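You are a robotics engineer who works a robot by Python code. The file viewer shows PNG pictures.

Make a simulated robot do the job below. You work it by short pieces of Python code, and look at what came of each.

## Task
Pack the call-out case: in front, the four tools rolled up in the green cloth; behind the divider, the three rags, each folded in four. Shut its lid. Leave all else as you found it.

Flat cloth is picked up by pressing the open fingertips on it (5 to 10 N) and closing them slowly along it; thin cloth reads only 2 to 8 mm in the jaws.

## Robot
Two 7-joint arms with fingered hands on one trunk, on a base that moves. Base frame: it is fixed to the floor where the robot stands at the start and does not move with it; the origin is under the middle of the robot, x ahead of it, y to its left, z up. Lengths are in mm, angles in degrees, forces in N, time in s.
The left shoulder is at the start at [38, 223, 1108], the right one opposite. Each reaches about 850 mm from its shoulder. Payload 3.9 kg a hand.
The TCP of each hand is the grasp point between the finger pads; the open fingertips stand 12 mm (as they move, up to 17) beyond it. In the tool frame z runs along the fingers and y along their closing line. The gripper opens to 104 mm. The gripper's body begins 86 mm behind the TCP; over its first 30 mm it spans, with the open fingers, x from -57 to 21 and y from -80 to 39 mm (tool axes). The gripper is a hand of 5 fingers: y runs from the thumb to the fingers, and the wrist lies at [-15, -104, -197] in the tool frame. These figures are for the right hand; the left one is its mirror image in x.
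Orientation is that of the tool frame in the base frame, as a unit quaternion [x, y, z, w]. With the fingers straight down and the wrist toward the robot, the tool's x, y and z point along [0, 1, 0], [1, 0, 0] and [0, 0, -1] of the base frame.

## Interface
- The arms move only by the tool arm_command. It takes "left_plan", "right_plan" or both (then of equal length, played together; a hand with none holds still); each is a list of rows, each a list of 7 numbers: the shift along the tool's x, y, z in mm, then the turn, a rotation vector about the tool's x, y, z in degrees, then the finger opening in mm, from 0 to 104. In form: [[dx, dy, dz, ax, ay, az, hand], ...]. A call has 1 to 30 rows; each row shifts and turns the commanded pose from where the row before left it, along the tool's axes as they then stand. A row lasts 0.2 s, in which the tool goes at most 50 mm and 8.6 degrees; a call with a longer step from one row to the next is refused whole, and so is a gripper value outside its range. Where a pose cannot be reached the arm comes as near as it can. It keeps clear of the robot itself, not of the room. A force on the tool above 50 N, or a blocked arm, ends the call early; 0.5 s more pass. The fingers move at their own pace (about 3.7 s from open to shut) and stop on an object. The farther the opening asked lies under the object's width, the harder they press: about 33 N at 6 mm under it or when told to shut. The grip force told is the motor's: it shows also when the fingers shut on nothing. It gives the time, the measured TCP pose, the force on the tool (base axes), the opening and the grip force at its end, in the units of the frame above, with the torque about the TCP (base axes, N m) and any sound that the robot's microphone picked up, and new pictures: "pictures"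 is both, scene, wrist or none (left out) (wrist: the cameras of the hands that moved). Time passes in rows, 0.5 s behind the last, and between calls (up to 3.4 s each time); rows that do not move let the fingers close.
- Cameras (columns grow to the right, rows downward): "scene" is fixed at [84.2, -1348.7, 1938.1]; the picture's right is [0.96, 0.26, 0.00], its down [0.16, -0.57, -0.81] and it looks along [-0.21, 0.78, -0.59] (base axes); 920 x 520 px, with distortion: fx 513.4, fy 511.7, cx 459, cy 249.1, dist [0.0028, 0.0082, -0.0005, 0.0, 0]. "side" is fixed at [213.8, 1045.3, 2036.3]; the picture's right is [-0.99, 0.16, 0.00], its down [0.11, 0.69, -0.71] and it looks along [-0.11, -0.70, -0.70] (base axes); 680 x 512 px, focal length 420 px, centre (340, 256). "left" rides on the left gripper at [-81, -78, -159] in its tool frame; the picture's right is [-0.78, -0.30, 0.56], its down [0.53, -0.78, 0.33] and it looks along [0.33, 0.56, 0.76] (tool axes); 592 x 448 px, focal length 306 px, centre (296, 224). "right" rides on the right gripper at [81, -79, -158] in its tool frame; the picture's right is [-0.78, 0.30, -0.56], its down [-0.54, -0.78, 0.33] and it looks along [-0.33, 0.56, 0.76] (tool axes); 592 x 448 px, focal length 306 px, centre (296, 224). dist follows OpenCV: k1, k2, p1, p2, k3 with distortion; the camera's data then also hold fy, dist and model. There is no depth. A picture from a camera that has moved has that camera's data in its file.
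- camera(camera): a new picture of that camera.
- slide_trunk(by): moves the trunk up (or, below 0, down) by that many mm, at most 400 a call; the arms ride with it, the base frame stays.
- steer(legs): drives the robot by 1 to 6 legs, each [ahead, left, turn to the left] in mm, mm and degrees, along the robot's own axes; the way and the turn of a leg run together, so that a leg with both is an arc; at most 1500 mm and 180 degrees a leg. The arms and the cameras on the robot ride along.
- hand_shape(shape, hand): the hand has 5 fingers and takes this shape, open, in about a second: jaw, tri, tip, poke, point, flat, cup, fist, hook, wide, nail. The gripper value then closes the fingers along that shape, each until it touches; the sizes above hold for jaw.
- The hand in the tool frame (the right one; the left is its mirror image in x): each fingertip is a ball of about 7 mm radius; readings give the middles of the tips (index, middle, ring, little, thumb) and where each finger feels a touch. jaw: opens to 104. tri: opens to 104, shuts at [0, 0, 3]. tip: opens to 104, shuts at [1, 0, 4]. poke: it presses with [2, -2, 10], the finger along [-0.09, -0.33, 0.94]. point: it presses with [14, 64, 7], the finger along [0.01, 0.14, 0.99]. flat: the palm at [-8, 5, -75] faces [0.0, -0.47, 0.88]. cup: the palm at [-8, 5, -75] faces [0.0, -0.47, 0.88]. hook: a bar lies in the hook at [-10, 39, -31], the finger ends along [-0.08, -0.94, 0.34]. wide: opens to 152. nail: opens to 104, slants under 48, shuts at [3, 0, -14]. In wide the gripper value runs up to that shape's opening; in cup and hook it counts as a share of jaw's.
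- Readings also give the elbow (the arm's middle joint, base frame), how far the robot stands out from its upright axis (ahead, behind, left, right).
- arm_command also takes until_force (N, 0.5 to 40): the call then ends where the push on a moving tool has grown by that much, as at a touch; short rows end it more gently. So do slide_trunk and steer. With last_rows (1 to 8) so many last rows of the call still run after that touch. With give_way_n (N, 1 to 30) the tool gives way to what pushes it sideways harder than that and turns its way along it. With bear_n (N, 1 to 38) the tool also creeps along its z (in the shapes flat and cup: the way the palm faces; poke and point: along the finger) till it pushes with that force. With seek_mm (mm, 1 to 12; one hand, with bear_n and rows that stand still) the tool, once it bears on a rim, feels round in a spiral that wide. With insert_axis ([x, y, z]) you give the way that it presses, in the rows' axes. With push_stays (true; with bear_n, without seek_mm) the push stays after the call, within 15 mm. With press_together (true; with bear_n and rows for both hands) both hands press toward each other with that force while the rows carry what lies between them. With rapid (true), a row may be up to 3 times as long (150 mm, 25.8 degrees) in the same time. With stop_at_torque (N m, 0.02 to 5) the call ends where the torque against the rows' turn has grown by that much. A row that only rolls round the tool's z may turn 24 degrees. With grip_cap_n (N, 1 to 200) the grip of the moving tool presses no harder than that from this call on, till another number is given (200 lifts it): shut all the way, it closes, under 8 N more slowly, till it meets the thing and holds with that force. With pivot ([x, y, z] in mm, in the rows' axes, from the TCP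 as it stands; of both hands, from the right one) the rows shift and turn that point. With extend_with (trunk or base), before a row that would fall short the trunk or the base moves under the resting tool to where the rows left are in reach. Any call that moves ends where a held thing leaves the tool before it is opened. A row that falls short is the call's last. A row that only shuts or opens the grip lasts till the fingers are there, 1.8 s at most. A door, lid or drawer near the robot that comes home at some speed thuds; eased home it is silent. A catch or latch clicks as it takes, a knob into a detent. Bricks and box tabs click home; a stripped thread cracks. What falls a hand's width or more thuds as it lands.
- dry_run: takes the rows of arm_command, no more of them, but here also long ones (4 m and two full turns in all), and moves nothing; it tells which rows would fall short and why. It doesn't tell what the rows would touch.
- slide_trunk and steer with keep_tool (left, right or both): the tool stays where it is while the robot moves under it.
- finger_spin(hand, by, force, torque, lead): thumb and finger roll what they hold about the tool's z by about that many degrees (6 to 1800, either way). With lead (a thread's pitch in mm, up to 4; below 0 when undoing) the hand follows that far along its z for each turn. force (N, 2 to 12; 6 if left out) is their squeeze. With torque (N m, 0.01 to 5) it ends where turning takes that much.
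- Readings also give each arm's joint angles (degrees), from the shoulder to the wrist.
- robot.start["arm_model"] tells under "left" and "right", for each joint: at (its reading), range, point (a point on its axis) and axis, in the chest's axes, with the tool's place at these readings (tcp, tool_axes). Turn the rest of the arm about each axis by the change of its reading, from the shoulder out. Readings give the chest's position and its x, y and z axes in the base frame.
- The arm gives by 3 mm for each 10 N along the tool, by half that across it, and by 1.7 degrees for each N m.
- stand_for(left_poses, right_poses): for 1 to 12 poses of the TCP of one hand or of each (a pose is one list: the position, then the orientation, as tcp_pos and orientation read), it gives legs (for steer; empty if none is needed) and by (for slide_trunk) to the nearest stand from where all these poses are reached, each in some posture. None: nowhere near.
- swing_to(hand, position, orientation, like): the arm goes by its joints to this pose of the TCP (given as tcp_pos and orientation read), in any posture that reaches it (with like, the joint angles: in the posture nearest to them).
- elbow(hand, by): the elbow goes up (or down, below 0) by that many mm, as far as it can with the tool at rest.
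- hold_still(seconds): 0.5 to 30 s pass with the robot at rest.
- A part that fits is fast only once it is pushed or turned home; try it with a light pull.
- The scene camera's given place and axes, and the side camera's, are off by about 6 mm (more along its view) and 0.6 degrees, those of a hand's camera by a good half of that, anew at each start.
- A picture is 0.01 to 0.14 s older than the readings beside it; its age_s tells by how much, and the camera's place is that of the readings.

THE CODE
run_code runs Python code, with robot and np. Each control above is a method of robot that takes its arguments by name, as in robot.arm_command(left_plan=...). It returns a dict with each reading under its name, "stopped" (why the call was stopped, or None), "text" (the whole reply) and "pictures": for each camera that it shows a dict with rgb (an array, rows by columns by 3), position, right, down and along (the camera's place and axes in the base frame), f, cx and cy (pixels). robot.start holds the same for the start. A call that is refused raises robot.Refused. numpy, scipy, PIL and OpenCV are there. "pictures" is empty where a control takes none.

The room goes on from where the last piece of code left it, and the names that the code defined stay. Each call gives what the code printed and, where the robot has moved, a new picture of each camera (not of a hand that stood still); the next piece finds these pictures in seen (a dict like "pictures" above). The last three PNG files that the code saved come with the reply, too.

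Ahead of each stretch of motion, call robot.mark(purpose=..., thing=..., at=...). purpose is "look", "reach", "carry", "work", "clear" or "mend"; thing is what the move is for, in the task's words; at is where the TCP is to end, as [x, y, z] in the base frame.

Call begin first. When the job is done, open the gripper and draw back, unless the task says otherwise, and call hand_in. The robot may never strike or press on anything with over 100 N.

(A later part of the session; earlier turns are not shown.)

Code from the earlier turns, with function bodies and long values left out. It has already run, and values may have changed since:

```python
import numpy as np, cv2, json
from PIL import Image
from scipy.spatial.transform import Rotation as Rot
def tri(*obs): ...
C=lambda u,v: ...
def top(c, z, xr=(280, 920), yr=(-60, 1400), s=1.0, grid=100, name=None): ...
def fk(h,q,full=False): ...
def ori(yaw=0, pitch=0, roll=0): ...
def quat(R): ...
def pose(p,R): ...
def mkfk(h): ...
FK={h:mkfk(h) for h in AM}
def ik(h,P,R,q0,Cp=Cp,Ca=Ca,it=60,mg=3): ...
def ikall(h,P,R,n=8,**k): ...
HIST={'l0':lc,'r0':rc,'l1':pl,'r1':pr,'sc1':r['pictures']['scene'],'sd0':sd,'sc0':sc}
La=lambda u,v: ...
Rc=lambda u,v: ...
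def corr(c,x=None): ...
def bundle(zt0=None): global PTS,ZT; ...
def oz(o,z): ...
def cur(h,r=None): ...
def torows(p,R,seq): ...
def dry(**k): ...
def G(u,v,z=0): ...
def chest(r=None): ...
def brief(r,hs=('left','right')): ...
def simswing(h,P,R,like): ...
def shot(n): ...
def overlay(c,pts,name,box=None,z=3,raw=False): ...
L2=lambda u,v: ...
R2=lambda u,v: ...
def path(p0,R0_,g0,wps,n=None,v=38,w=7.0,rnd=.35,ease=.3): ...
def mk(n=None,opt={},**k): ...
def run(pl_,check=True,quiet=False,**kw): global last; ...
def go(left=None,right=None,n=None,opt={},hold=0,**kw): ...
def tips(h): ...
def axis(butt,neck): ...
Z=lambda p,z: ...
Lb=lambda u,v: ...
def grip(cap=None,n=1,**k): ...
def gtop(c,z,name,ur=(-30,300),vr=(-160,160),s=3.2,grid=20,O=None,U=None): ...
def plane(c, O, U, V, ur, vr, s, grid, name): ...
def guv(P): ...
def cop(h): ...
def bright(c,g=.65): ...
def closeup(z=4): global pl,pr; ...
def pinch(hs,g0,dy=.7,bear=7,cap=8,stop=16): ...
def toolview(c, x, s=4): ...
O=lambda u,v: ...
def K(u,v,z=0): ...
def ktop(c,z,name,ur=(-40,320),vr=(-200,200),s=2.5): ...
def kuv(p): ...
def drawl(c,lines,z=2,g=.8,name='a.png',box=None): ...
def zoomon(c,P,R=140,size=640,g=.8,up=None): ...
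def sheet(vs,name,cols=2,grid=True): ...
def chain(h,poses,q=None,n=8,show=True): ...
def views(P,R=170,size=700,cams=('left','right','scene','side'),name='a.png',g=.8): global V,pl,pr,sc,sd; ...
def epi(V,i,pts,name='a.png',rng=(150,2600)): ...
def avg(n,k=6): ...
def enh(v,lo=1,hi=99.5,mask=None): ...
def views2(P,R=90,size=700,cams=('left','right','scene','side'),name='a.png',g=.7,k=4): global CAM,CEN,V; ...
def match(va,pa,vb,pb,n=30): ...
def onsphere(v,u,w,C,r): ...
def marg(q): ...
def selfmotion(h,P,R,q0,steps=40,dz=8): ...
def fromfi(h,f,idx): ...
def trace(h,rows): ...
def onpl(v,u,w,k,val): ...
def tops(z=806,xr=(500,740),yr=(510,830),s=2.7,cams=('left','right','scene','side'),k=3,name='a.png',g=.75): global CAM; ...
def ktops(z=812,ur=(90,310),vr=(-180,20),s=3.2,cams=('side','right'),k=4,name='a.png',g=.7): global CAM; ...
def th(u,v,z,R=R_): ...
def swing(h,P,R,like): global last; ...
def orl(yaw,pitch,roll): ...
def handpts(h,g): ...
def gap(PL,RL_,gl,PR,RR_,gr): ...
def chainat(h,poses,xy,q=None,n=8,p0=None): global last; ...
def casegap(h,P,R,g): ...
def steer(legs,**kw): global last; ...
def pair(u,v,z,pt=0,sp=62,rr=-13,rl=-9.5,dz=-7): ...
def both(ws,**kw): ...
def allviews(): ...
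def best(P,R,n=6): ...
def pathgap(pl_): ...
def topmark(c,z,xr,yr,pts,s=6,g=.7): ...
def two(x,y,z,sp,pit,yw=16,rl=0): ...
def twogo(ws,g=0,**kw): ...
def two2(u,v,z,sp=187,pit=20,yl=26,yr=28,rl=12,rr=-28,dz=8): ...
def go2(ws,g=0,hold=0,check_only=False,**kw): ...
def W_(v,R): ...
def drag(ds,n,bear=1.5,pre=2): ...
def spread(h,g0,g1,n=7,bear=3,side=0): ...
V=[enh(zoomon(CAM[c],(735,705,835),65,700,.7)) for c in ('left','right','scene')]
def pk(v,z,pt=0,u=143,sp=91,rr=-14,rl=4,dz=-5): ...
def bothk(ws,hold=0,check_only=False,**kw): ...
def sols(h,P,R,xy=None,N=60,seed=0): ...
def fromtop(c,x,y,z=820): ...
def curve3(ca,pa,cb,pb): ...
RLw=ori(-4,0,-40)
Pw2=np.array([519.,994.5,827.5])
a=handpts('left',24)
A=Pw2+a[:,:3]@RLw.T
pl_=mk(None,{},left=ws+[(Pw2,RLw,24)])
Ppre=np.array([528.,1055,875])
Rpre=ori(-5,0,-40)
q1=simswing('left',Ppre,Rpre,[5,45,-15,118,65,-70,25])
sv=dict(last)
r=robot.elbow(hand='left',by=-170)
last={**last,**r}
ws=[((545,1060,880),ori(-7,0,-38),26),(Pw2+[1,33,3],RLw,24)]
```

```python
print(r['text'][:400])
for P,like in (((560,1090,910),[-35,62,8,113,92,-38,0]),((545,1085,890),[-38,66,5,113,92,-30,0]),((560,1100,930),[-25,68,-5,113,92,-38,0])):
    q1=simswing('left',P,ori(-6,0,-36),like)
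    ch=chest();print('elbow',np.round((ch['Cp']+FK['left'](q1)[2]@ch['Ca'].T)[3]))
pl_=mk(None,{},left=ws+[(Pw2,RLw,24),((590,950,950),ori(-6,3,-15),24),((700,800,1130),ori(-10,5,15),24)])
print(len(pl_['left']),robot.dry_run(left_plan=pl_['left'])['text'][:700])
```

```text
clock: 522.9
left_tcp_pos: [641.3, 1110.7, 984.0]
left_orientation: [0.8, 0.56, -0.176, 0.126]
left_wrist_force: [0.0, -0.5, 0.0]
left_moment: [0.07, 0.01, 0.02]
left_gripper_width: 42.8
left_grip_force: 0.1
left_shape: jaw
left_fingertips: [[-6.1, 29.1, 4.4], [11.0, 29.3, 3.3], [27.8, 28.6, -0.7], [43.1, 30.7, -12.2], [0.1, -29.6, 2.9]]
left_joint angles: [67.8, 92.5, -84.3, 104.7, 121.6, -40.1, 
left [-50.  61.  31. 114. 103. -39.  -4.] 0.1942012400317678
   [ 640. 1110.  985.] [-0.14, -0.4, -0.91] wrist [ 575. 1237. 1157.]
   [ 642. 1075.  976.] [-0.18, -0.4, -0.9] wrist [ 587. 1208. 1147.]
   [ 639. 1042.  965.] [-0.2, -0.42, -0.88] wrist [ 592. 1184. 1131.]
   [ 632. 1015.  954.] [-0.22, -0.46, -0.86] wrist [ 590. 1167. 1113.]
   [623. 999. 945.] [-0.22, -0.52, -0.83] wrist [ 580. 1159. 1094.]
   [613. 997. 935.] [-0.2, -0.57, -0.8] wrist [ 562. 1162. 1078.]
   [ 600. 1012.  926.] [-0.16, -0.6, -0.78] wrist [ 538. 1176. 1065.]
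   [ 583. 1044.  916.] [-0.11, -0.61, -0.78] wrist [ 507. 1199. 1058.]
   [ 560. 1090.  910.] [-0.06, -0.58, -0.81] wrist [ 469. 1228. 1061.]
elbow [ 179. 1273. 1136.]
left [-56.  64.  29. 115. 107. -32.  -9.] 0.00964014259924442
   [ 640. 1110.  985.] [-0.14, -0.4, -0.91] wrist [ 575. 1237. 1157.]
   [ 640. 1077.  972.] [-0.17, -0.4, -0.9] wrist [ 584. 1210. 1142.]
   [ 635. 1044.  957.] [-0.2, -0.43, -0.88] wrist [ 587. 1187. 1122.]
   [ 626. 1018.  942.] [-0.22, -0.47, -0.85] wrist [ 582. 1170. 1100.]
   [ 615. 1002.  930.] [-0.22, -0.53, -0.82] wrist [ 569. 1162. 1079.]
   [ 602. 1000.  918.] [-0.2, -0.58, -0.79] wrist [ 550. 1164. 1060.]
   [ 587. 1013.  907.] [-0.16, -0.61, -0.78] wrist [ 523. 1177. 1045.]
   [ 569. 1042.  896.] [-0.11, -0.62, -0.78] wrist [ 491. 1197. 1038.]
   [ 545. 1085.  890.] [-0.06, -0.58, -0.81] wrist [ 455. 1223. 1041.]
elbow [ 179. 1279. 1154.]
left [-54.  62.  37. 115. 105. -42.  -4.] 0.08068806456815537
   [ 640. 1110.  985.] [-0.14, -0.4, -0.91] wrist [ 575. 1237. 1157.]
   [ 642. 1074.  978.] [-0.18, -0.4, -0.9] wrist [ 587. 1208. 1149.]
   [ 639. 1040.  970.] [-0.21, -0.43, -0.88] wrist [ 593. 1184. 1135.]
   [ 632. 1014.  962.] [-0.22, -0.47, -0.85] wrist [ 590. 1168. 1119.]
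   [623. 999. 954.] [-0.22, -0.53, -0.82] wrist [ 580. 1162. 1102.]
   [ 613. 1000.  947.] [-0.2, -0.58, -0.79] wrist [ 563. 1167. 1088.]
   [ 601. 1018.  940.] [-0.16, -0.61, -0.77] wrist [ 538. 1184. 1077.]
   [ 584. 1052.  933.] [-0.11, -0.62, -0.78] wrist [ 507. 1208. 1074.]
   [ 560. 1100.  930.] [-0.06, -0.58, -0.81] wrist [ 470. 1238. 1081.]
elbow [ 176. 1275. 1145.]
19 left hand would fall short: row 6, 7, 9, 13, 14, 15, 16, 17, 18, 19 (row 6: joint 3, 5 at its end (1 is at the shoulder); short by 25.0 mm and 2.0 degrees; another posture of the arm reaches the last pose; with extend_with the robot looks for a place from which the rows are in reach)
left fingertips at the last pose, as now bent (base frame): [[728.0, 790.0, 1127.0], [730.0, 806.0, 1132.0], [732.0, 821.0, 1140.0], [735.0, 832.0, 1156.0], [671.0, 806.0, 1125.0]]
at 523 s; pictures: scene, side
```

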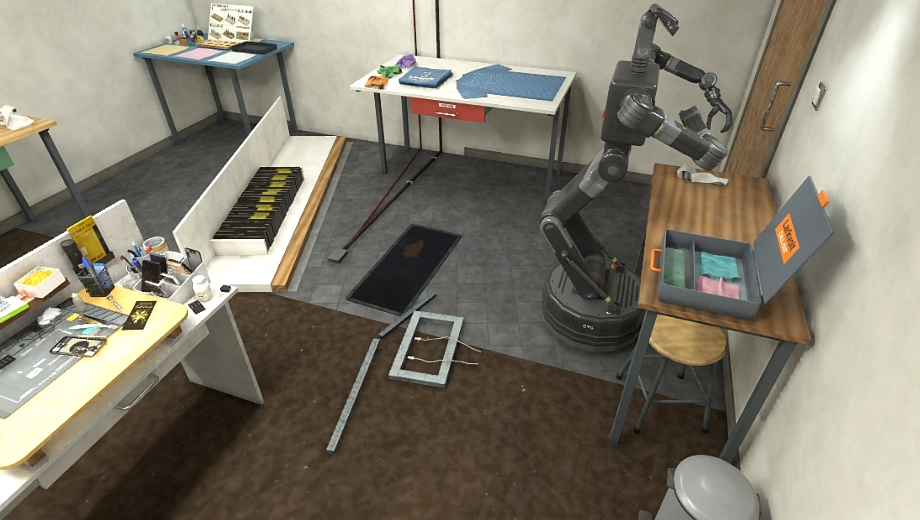

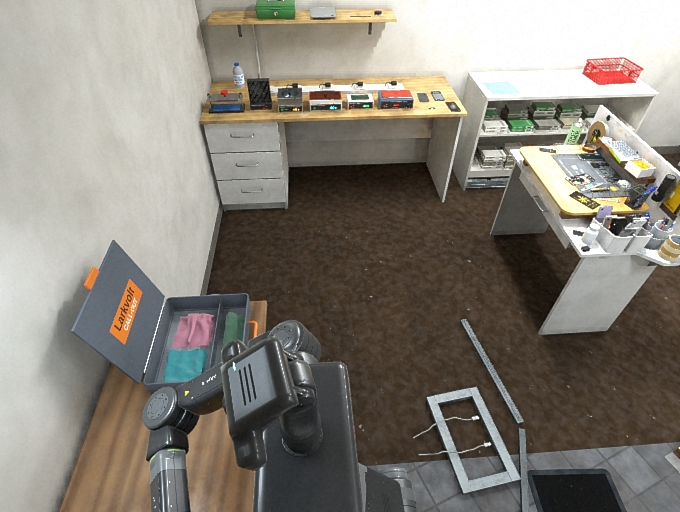

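```python
Ps=np.array([545,1080,895.]);Rs_=ori(-6,0,-37)
q1=simswing('left',Ps,Rs_,[-48,56,24,114,98,-38,-4]);ch=chest();q0=np.array(last['left_joint angles'],float)
g=[]
for s in np.linspace(0,1,13):
    p,T,pts,_=FK['left'](q0+(q1-q0)*s);g.append(gap(ch['Cp']+ch['Ca']@p,ch['Ca']@T,44,*cur('right'),34)[0])
print(min(g))
if min(g)>35:
    swing('left',Ps,Rs_,q1);print(last['left_elbow'])
    q=chain('left',[(Pw2+[1,33,3],RLw),(Pw2,RLw),((590,950,950),ori(-6,3,-15)),((700,800,1130),ori(-10,5,15))])
```

```text
left [-49.  57.  28. 115. 100. -40.  -5.] 0.009679338412646872
   [ 640. 1110.  985.] [-0.14, -0.4, -0.91] wrist [ 575. 1237. 1157.]
   [ 641. 1070.  974.] [-0.18, -0.39, -0.9] wrist [ 589. 1205. 1145.]
   [ 637. 1033.  961.] [-0.22, -0.42, -0.88] wrist [ 594. 1177. 1127.]
   [ 628. 1002.  949.] [-0.23, -0.46, -0.85] wrist [ 591. 1157. 1106.]
   [618. 983. 938.] [-0.24, -0.52, -0.82] wrist [ 580. 1147. 1085.]
   [606. 981. 928.] [-0.22, -0.58, -0.79] wrist [ 560. 1150. 1066.]
   [592. 996. 917.] [-0.17, -0.62, -0.77] wrist [ 533. 1165. 1051.]
   [ 573. 1030.  905.] [-0.12, -0.63, -0.77] wrist [ 498. 1190. 1042.]
   [ 545. 1080.  895.] [-0.06, -0.6, -0.8] wrist [ 455. 1221. 1043.]
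27.2
at 523 s; pictures: none, as the robot has not moved
```

```python
Ps=np.array([550,1086,898.]);Rs_=ori(-6,0,-37)
q1=simswing('left',Ps,Rs_,[-50,62,26,114,103,-36,-6])
g=[]
for s in np.linspace(0,1,13):
    p,T,pts,_=FK['left'](q0+(q1-q0)*s);g.append(gap(ch['Cp']+ch['Ca']@p,ch['Ca']@T,44,*cur('right'),34)[0])
print(min(g))
if min(g)>38:
    swing('left',Ps,Rs_,q1);print(last['left_elbow'])
    q=chain('left',[(Pw2+[1,33,3],RLw),(Pw2,RLw),((590,950,950),ori(-6,3,-15)),((700,800,1130),ori(-10,5,15))])
```

```text
left [-51.  60.  29. 114. 105. -38.  -7.] 0.0037883035556141014
   [ 640. 1110.  985.] [-0.14, -0.4, -0.91] wrist [ 575. 1237. 1157.]
   [ 641. 1074.  974.] [-0.18, -0.4, -0.9] wrist [ 587. 1208. 1145.]
   [ 637. 1039.  961.] [-0.21, -0.42, -0.88] wrist [ 592. 1183. 1127.]
   [ 629. 1011.  949.] [-0.22, -0.47, -0.85] wrist [ 589. 1165. 1106.]
   [619. 994. 938.] [-0.23, -0.53, -0.82] wrist [ 577. 1157. 1086.]
   [608. 993. 927.] [-0.21, -0.58, -0.79] wrist [ 559. 1160. 1067.]
   [ 594. 1007.  916.] [-0.17, -0.62, -0.77] wrist [ 533. 1174. 1052.]
   [ 575. 1039.  906.] [-0.12, -0.63, -0.77] wrist [ 499. 1197. 1044.]
   [ 550. 1086.  898.] [-0.06, -0.6, -0.8] wrist [ 460. 1227. 1046.]
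37.3
at 523 s; pictures: none, as the robot has not moved
```

```python
swing('left',Ps,Rs_,q1);print(last['left_elbow'])
q=chain('left',[(Pw2+[1,33,3],RLw),(Pw2,RLw),((590,950,950),ori(-6,3,-15)),((700,800,1130),ori(-10,5,15))])
views2((530,1000,825),R=70,size=700,cams=('left','right'),name='a.png',k=4,g=1.0)
```

```text
t 528.0 stopped None
left [ 550.4 1085.9  898.6] z [-0.07, -0.6, -0.8] y [0.99, -0.11, -0.0] F [0.0, -0.4, 0.0] w 42.8 gf 0.1 q [-51.0, 60.0, 29.0, 114.0, 105.0, -38.0, -7.0]
   left joints allow a turn about the tool's z of [160.0, -180.0]
   right joints allow a turn about the tool's z of [50.0, -150.0]
   left hand out of reach, approached as far as the arm can row 1
[174.0, 1268.0, 1135.0]
left [ 520. 1028.  830.] q [-45.0, 55.0, 10.0, 115.0, 97.0, -26.0, -7.0] err 0.3 elbow [ 163. 1253. 1101.] wrist [ 425. 1173.  972.]
left [519. 994. 828.] q [-42.0, 56.0, 3.0, 118.0, 84.0, -21.0, 6.0] err 0.3 elbow [ 174. 1254. 1096.] wrist [ 424. 1140.  969.]
left [590. 950. 950.] q [-6.0, 53.0, -8.0, 140.0, 37.0, -70.0, 47.0] err 0.1 elbow [ 279. 1233. 1043.] wrist [ 483. 1027. 1131.]
left [ 700.  800. 1130.] q [83.0, 24.0, -68.0, 115.0, 44.0, -112.0, 62.0] err 0.1 elbow [ 574. 1070. 1210.] wrist [ 575.  785. 1315.]
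at 528 s; pictures: scene, left, side, a.png
```

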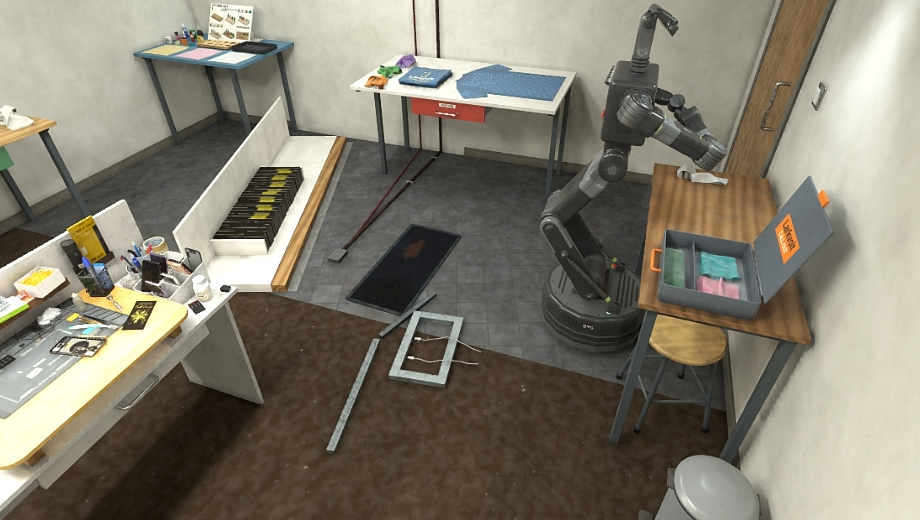

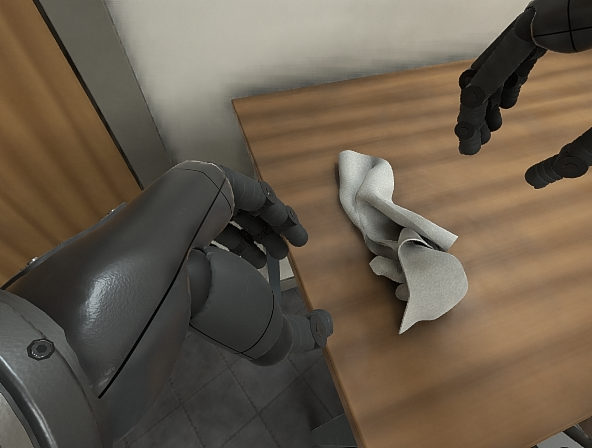

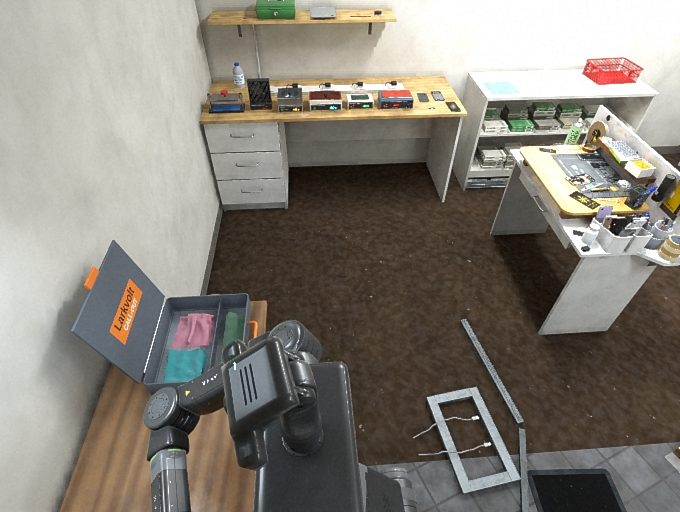

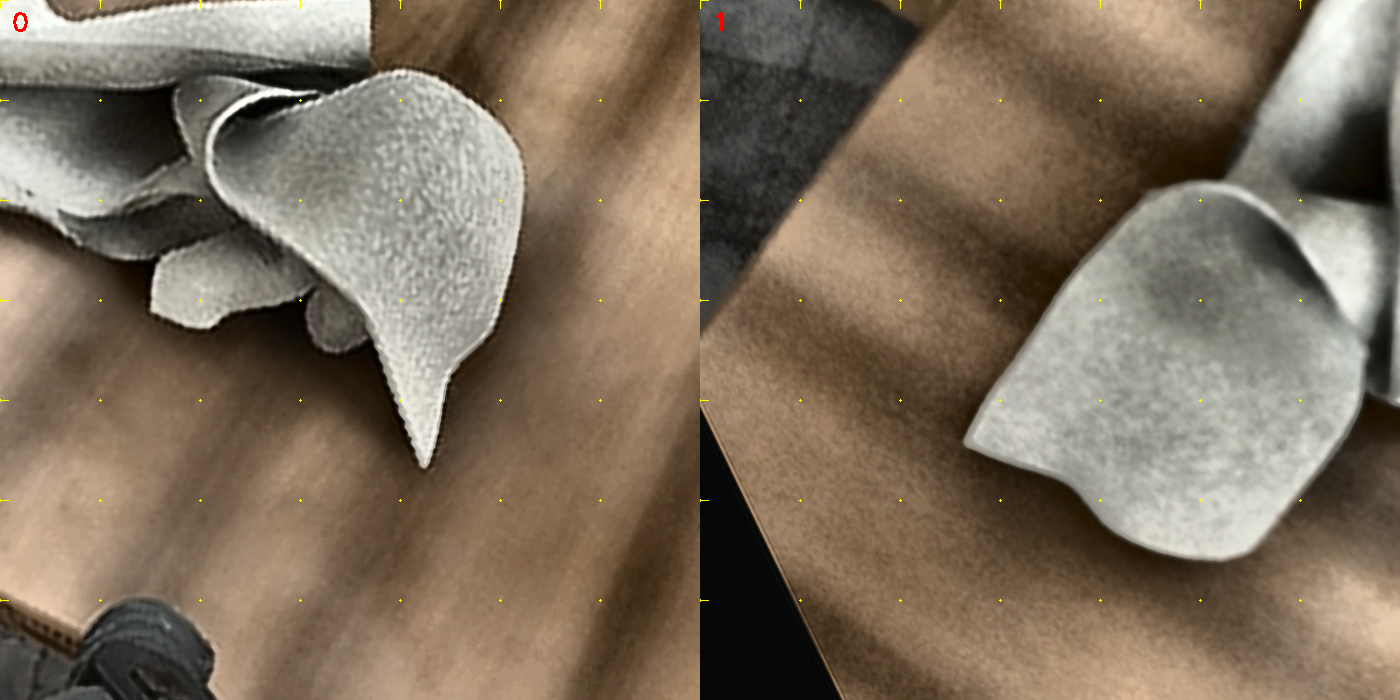

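```python
print(tri((V[0],424,467),(V[1],265,442)))
H=curve3(V[0],[(405,420),(390,380),(375,335),(358,305)],V[1],[(265,442),(290,398),(330,340),(370,280),(410,235)])
Pw2=np.array([517.5,995.,828.5])
ws=[((524,1042,840),RLw,22,4),(Pw2+[0,20,1],RLw,22,2),(Pw2,RLw,22,2)]
go(left=ws,until_force=6) if False else go(left=ws)
views2((525,1000,825),R=60,size=700,cams=('left','right'),name='a.png',k=3,g=1.0)
```

```text
(array([ 509.2, 1009. ,  804. ]), [0.4, 0.4])
(405, 420) [ 515.2 1006.9  817.8] 0.0 [285. 406.]
(390, 380) [ 519.6 1004.9  828.3] 0.0 [303. 379.]
(375, 335) [ 523.8 1002.6  839.4] 0.0 [322. 351.]
(358, 305) [ 527.9 1001.2  845.7] 0.0 [339. 327.]
t 530.2 stopped None
left [518.2 994.7 828.3] z [-0.04, -0.64, -0.77] y [1.0, -0.06, 0.0] F [-0.2, -0.6, -0.1] w 22.8 gf 0.1 q [-43.0, 56.0, 3.0, 119.0, 82.0, -20.0, 8.0]
   left joints allow a turn about the tool's z of [0.0, 0.0]
at 530 s; pictures: scene, left, side, a.png
```

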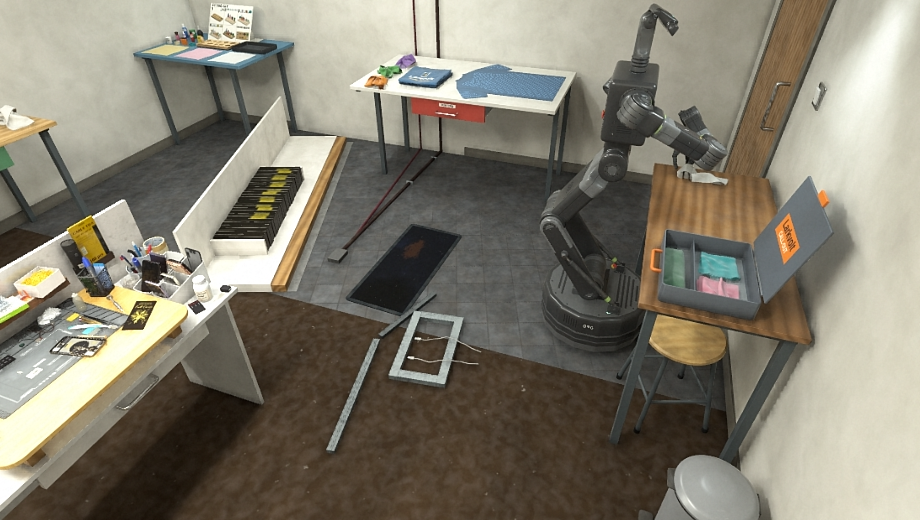

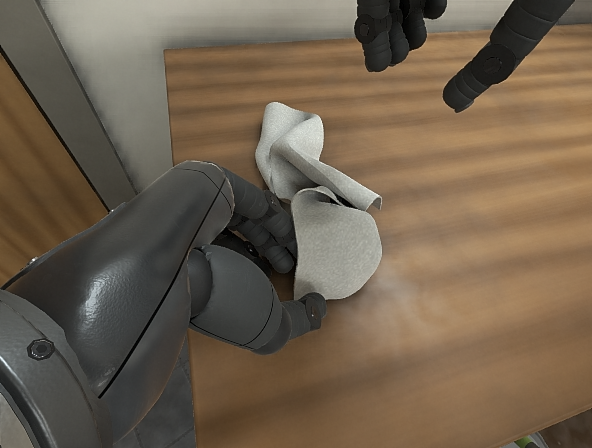

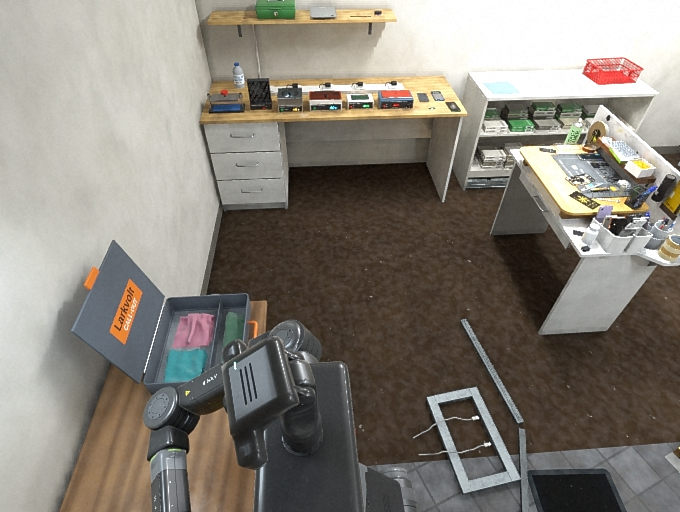

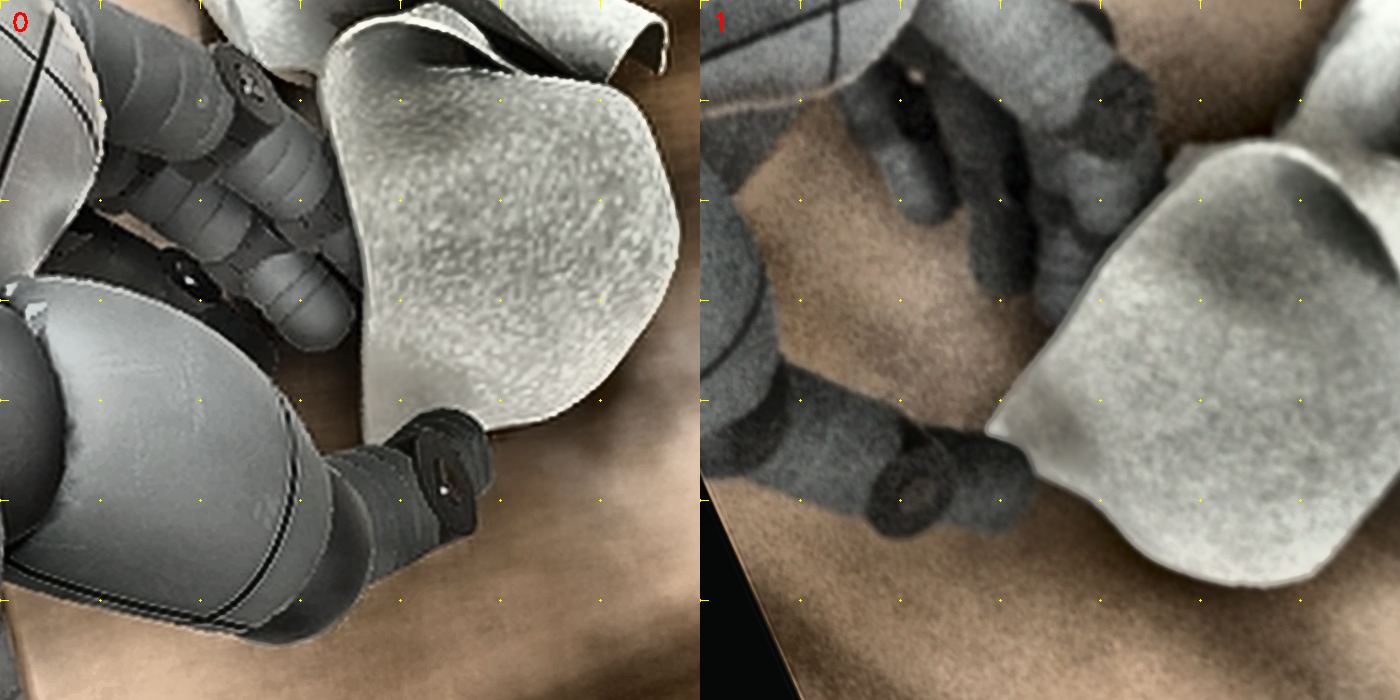

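```python
go(left=[(Pw2+[0,-3,-0.5],RLw,14,1)],quiet=True,grip_cap_n=10)
grip(cap=10,n=2,left=0);print(last['left_fingertips'])
views2((525,1000,825),R=60,size=700,cams=('left','right'),name='a.png',k=3,g=1.0)
```

```text
t 532.8 stopped None
left [516.8 992.  827.7] z [-0.05, -0.64, -0.77] y [1.0, -0.07, -0.0] F [-0.3, -0.4, 0.4] w 0.0 gf 9.7 q [-42.0, 56.0, 2.0, 119.0, 82.0, -21.0, 8.0]
   left joints allow a turn about the tool's z of [0.0, 0.0]
   left_mean force [-0.21, -0.35, 0.41]
   right_mean force [-0.07, 0.21, -0.28]
[[-5.4, 4.4, 5.5], [11.4, 1.3, 3.5], [28.6, -0.8, 0.1], [41.8, 1.4, -12.4], [-0.2, -7.7, 4.2]]
at 533 s; pictures: scene, left, side, a.png
```

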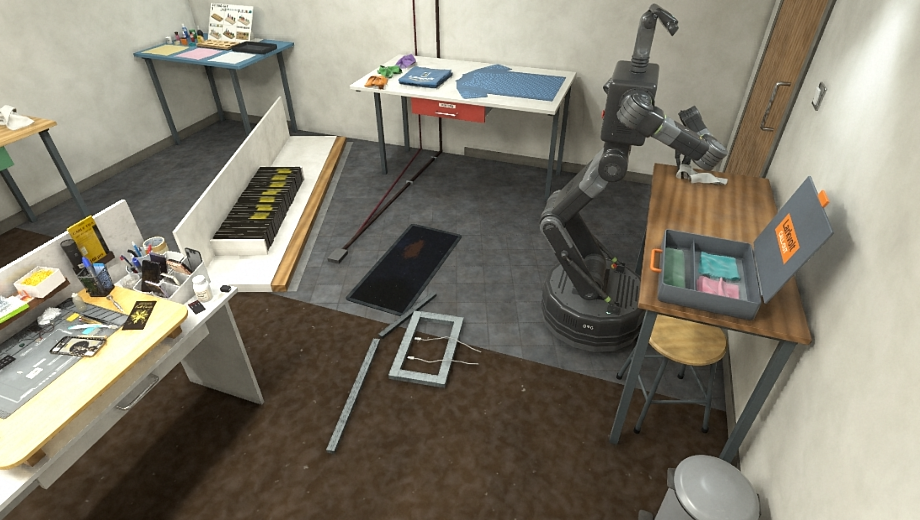

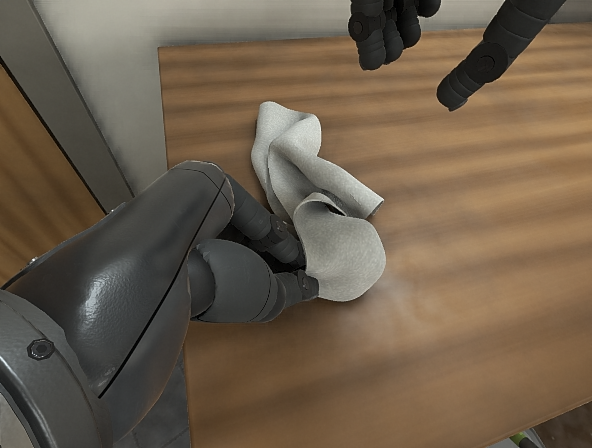

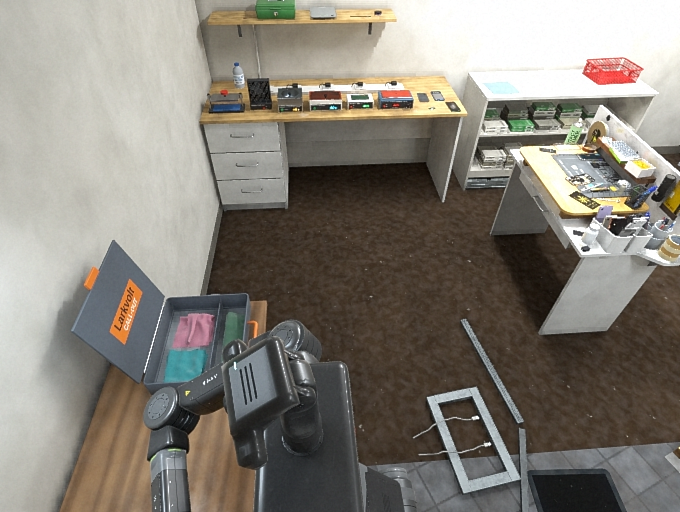

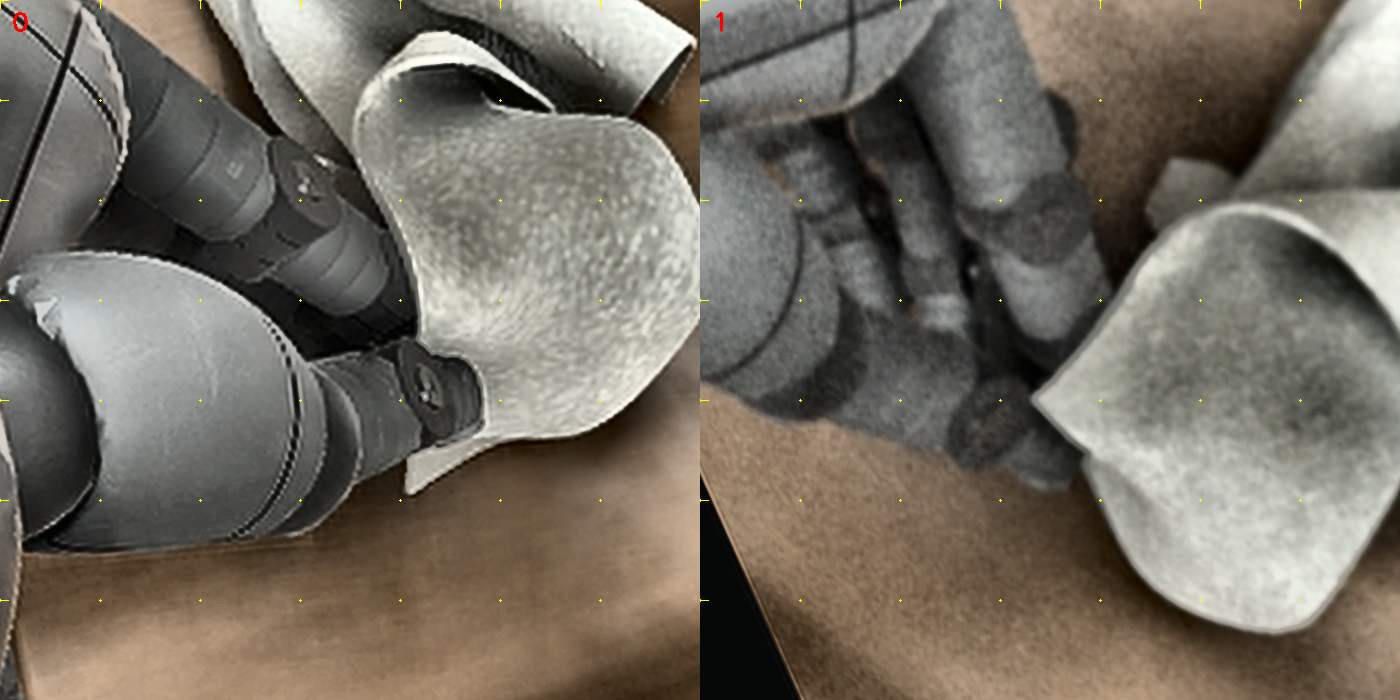

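```python
wl=[((545,1000,880),ori(-4,0,-32),0,3),((625,965,975),ori(-6,4,-12),0,4),((705,840,1135),ori(-10,15,10),0,7)]
wr=[((585,850,940),ori(18,0,8),36,3),((630,730,945),ori(13,0,32),38,4),((680,640,930),ori(8,0,62),40,7)]
pl_=mk(None,{},left=wl,right=wr);print(len(pl_['left']),pathgap(pl_))
chain('left',[w[:2] for w in wl]);chain('right',[w[:2] for w in wr])
print(robot.dry_run(left_plan=pl_['left'],right_plan=pl_['right'])['text'][:500])
```

```text
16 (0, 16, (np.float64(74.7), [-81.0, -79.0, -158.0], [81.0, -79.0, -158.0]))
left [ 545. 1000.  880.] q [-40.0, 57.0, 11.0, 127.0, 62.0, -35.0, 30.0] err 0.3 elbow [ 184. 1258. 1100.] wrist [ 449. 1124. 1039.]
left [625. 965. 975.] q [5.0, 57.0, -12.0, 136.0, 42.0, -72.0, 48.0] err 0.0 elbow [ 317. 1244. 1067.] wrist [ 514. 1033. 1157.]
left [ 705.  840. 1135.] q [64.0, 28.0, -49.0, 126.0, 26.0, -112.0, 49.0] err 0.1 elbow [ 542. 1095. 1124.] wrist [ 552.  847. 1298.]
right [585. 850. 940.] q [62.0, 9.0, -87.0, 113.0, 29.0, -84.0, 80.0] err 0.2 elbow [ 517.  478. 1094.] wrist [ 499.  778. 1133.]
right [630. 730. 945.] q [55.0, 41.0, -76.0, 118.0, 42.0, -50.0, 74.0] err 0.0 elbow [ 431.  316. 1097.] wrist [ 555.  592. 1104.]
right [680. 640. 930.] q [41.0, 51.0, -67.0, 97.0, 118.0, -20.0, 7.0] err 0.3 elbow [ 363.  275. 1085.] wrist [ 602.  446. 1009.]
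every row is in reach
left fingertips at the last pose, as now bent (base frame): [[708.0, 835.0, 1131.0], [704.0, 852.0, 1135.0], [706.0, 868.0, 1140.0], [708.0, 880.0, 1154.0], [700.0, 842.0, 1130.0]]
right fingertips at the last pose, as now bent (base frame): [[703.0, 649.0, 933.0], [705.0, 641.0, 918.0], [707.0, 630.0, 905.0], [712.0, 613.0, 897.0], [655.0, 639.0, 928.0]]
at 533 s; pictures: scene, side
```

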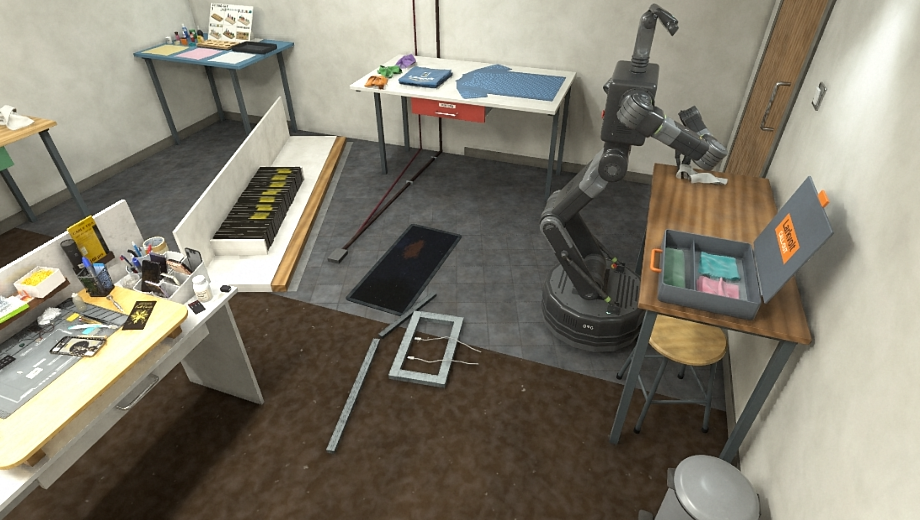

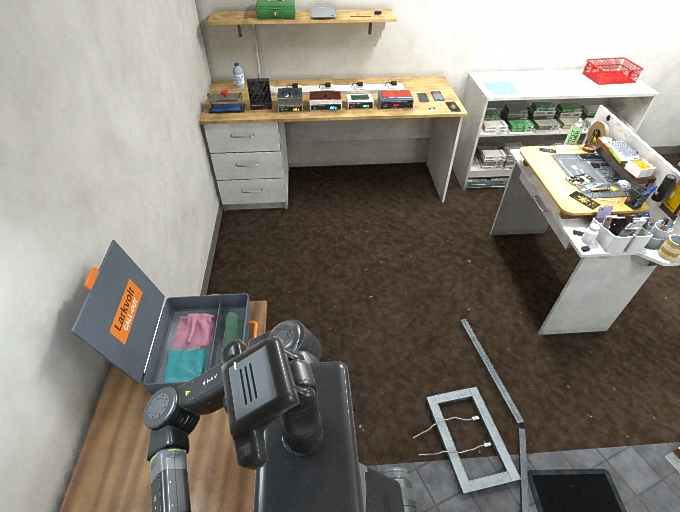

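```python
robot.mark(purpose="work",thing="white rag",at=[705,840,1135])
wr[-1]=((675,665,935),ori(8,0,60),40,7)
go(left=wl,right=wr,hold=3)
views2((700,820,975),R=200,size=600,cams=('left','right','scene'),name='a.png',k=3,g=1.0)
```

```text
t 537.9 stopped None
left [ 704.1  840.2 1135.3] z [0.28, 0.13, -0.95] y [0.95, -0.17, 0.26] F [-0.4, -0.8, -0.7] w 0.0 gf 9.7 q [60.0, 26.0, -44.0, 127.0, 23.0, -114.0, 45.0]
right [675.1 664.4 934.7] z [-0.12, 0.86, -0.5] y [0.99, 0.14, 0.0] F [-0.6, 0.5, -0.4] w 38.4 gf 0.1 q [52.0, 51.0, -80.0, 101.0, 108.0, -12.0, 21.0]
   left joints allow a turn about the tool's z of [240.0, -120.0]
   left_mean force [-0.3, -0.77, -0.52]
   right_mean force [-0.58, 0.48, -0.44]
   right joints allow a turn about the tool's z of [0.0, 0.0]
at 538 s; pictures: scene, right, left, side, a.png
```

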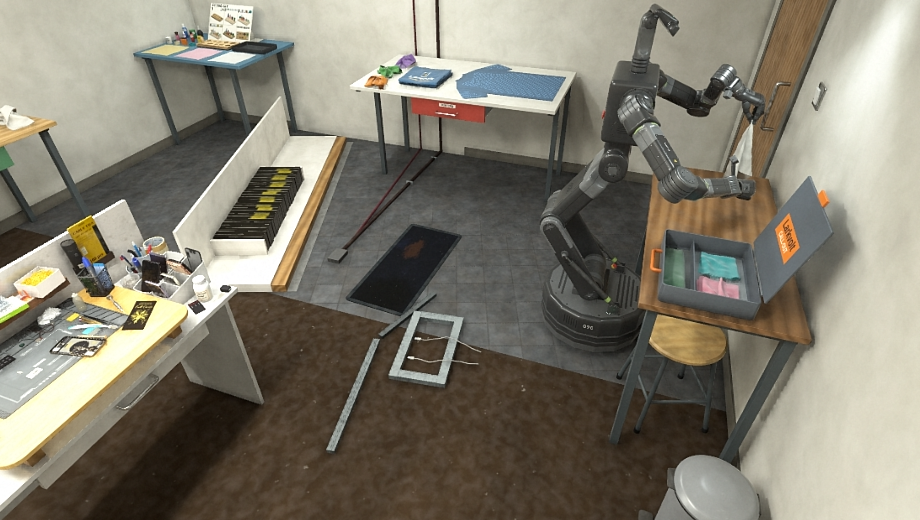

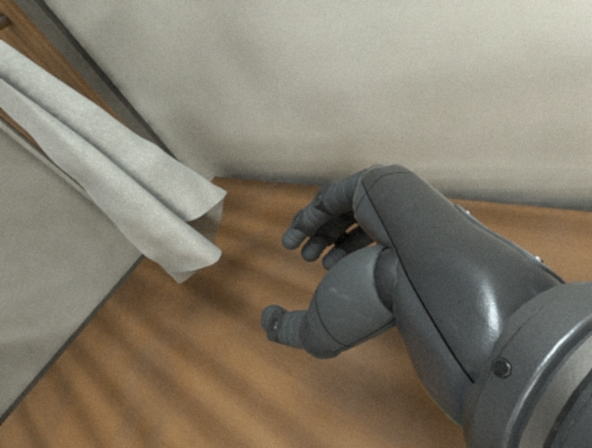

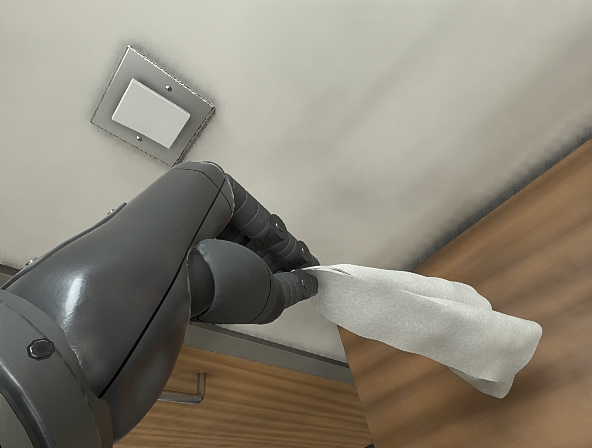

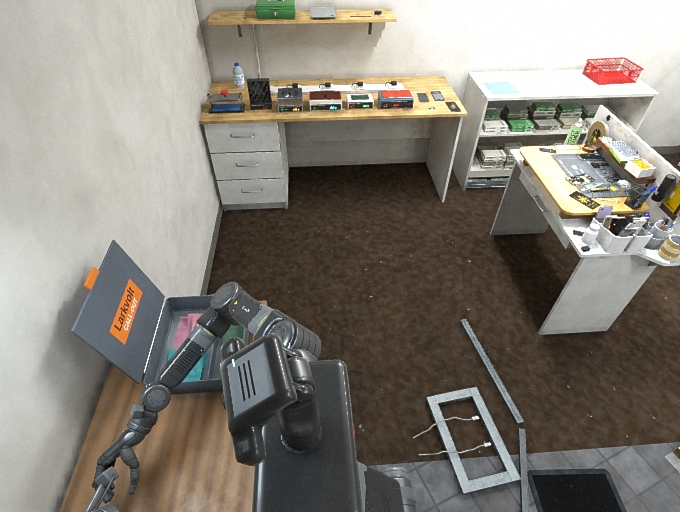

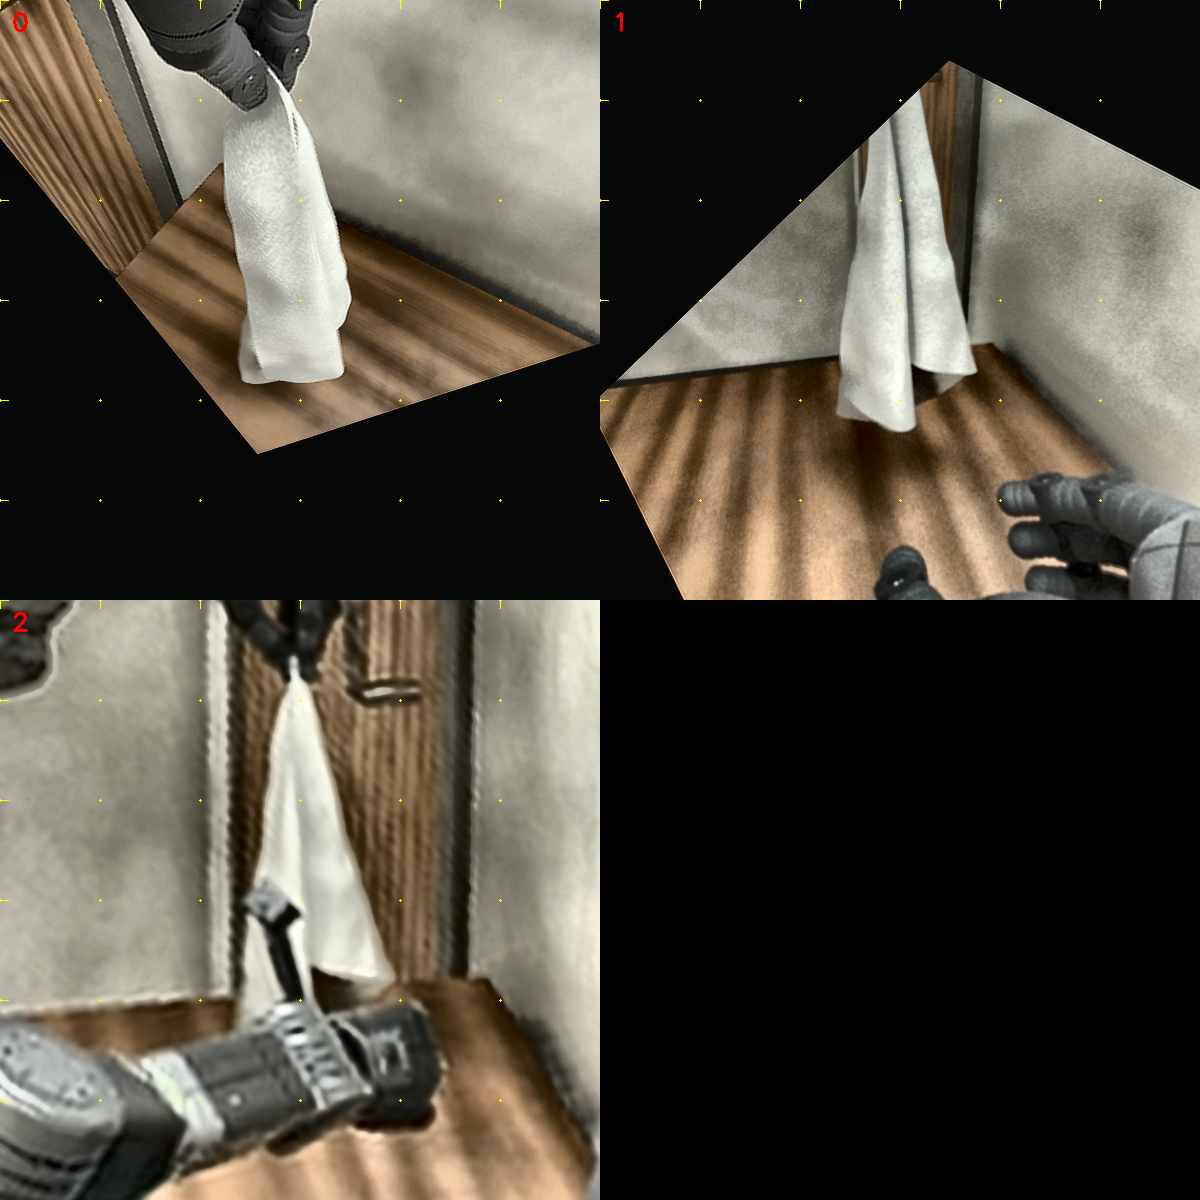

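```python
CAM={c:avg(c,8) for c in ('left','right','scene')};HIST['w_hang']=dict(CAM)
def loc(v,lo=None,hi=None):
    g=cv2.cvtColor(v['rgb'],cv2.COLOR_RGB2GRAY).astype(float)
    if lo is None:lo,hi=np.percentile(g[g>100],[8,99.7])
    o=dict(v);o['rgb']=np.clip((v['rgb'].astype(float)-lo)/(hi-lo)*235+10,0,255).astype(np.uint8);return o
V=[loc(zoomon(CAM['left'],(690,835,960),130,850,1.)),loc(zoomon(CAM['right'],(705,830,950),130,850,1.))];sheet(V,'a.png')
im=cv2.resize(CAM['left']['rgb'][240:420,280:570],None,fx=5,fy=5,interpolation=cv2.INTER_LANCZOS4)
im=np.clip((im.astype(float)-120)*3,0,255).astype(np.uint8);Image.fromarray(im).save('b.png')
```

```text
at 542 s; pictures: a.png, b.png
```

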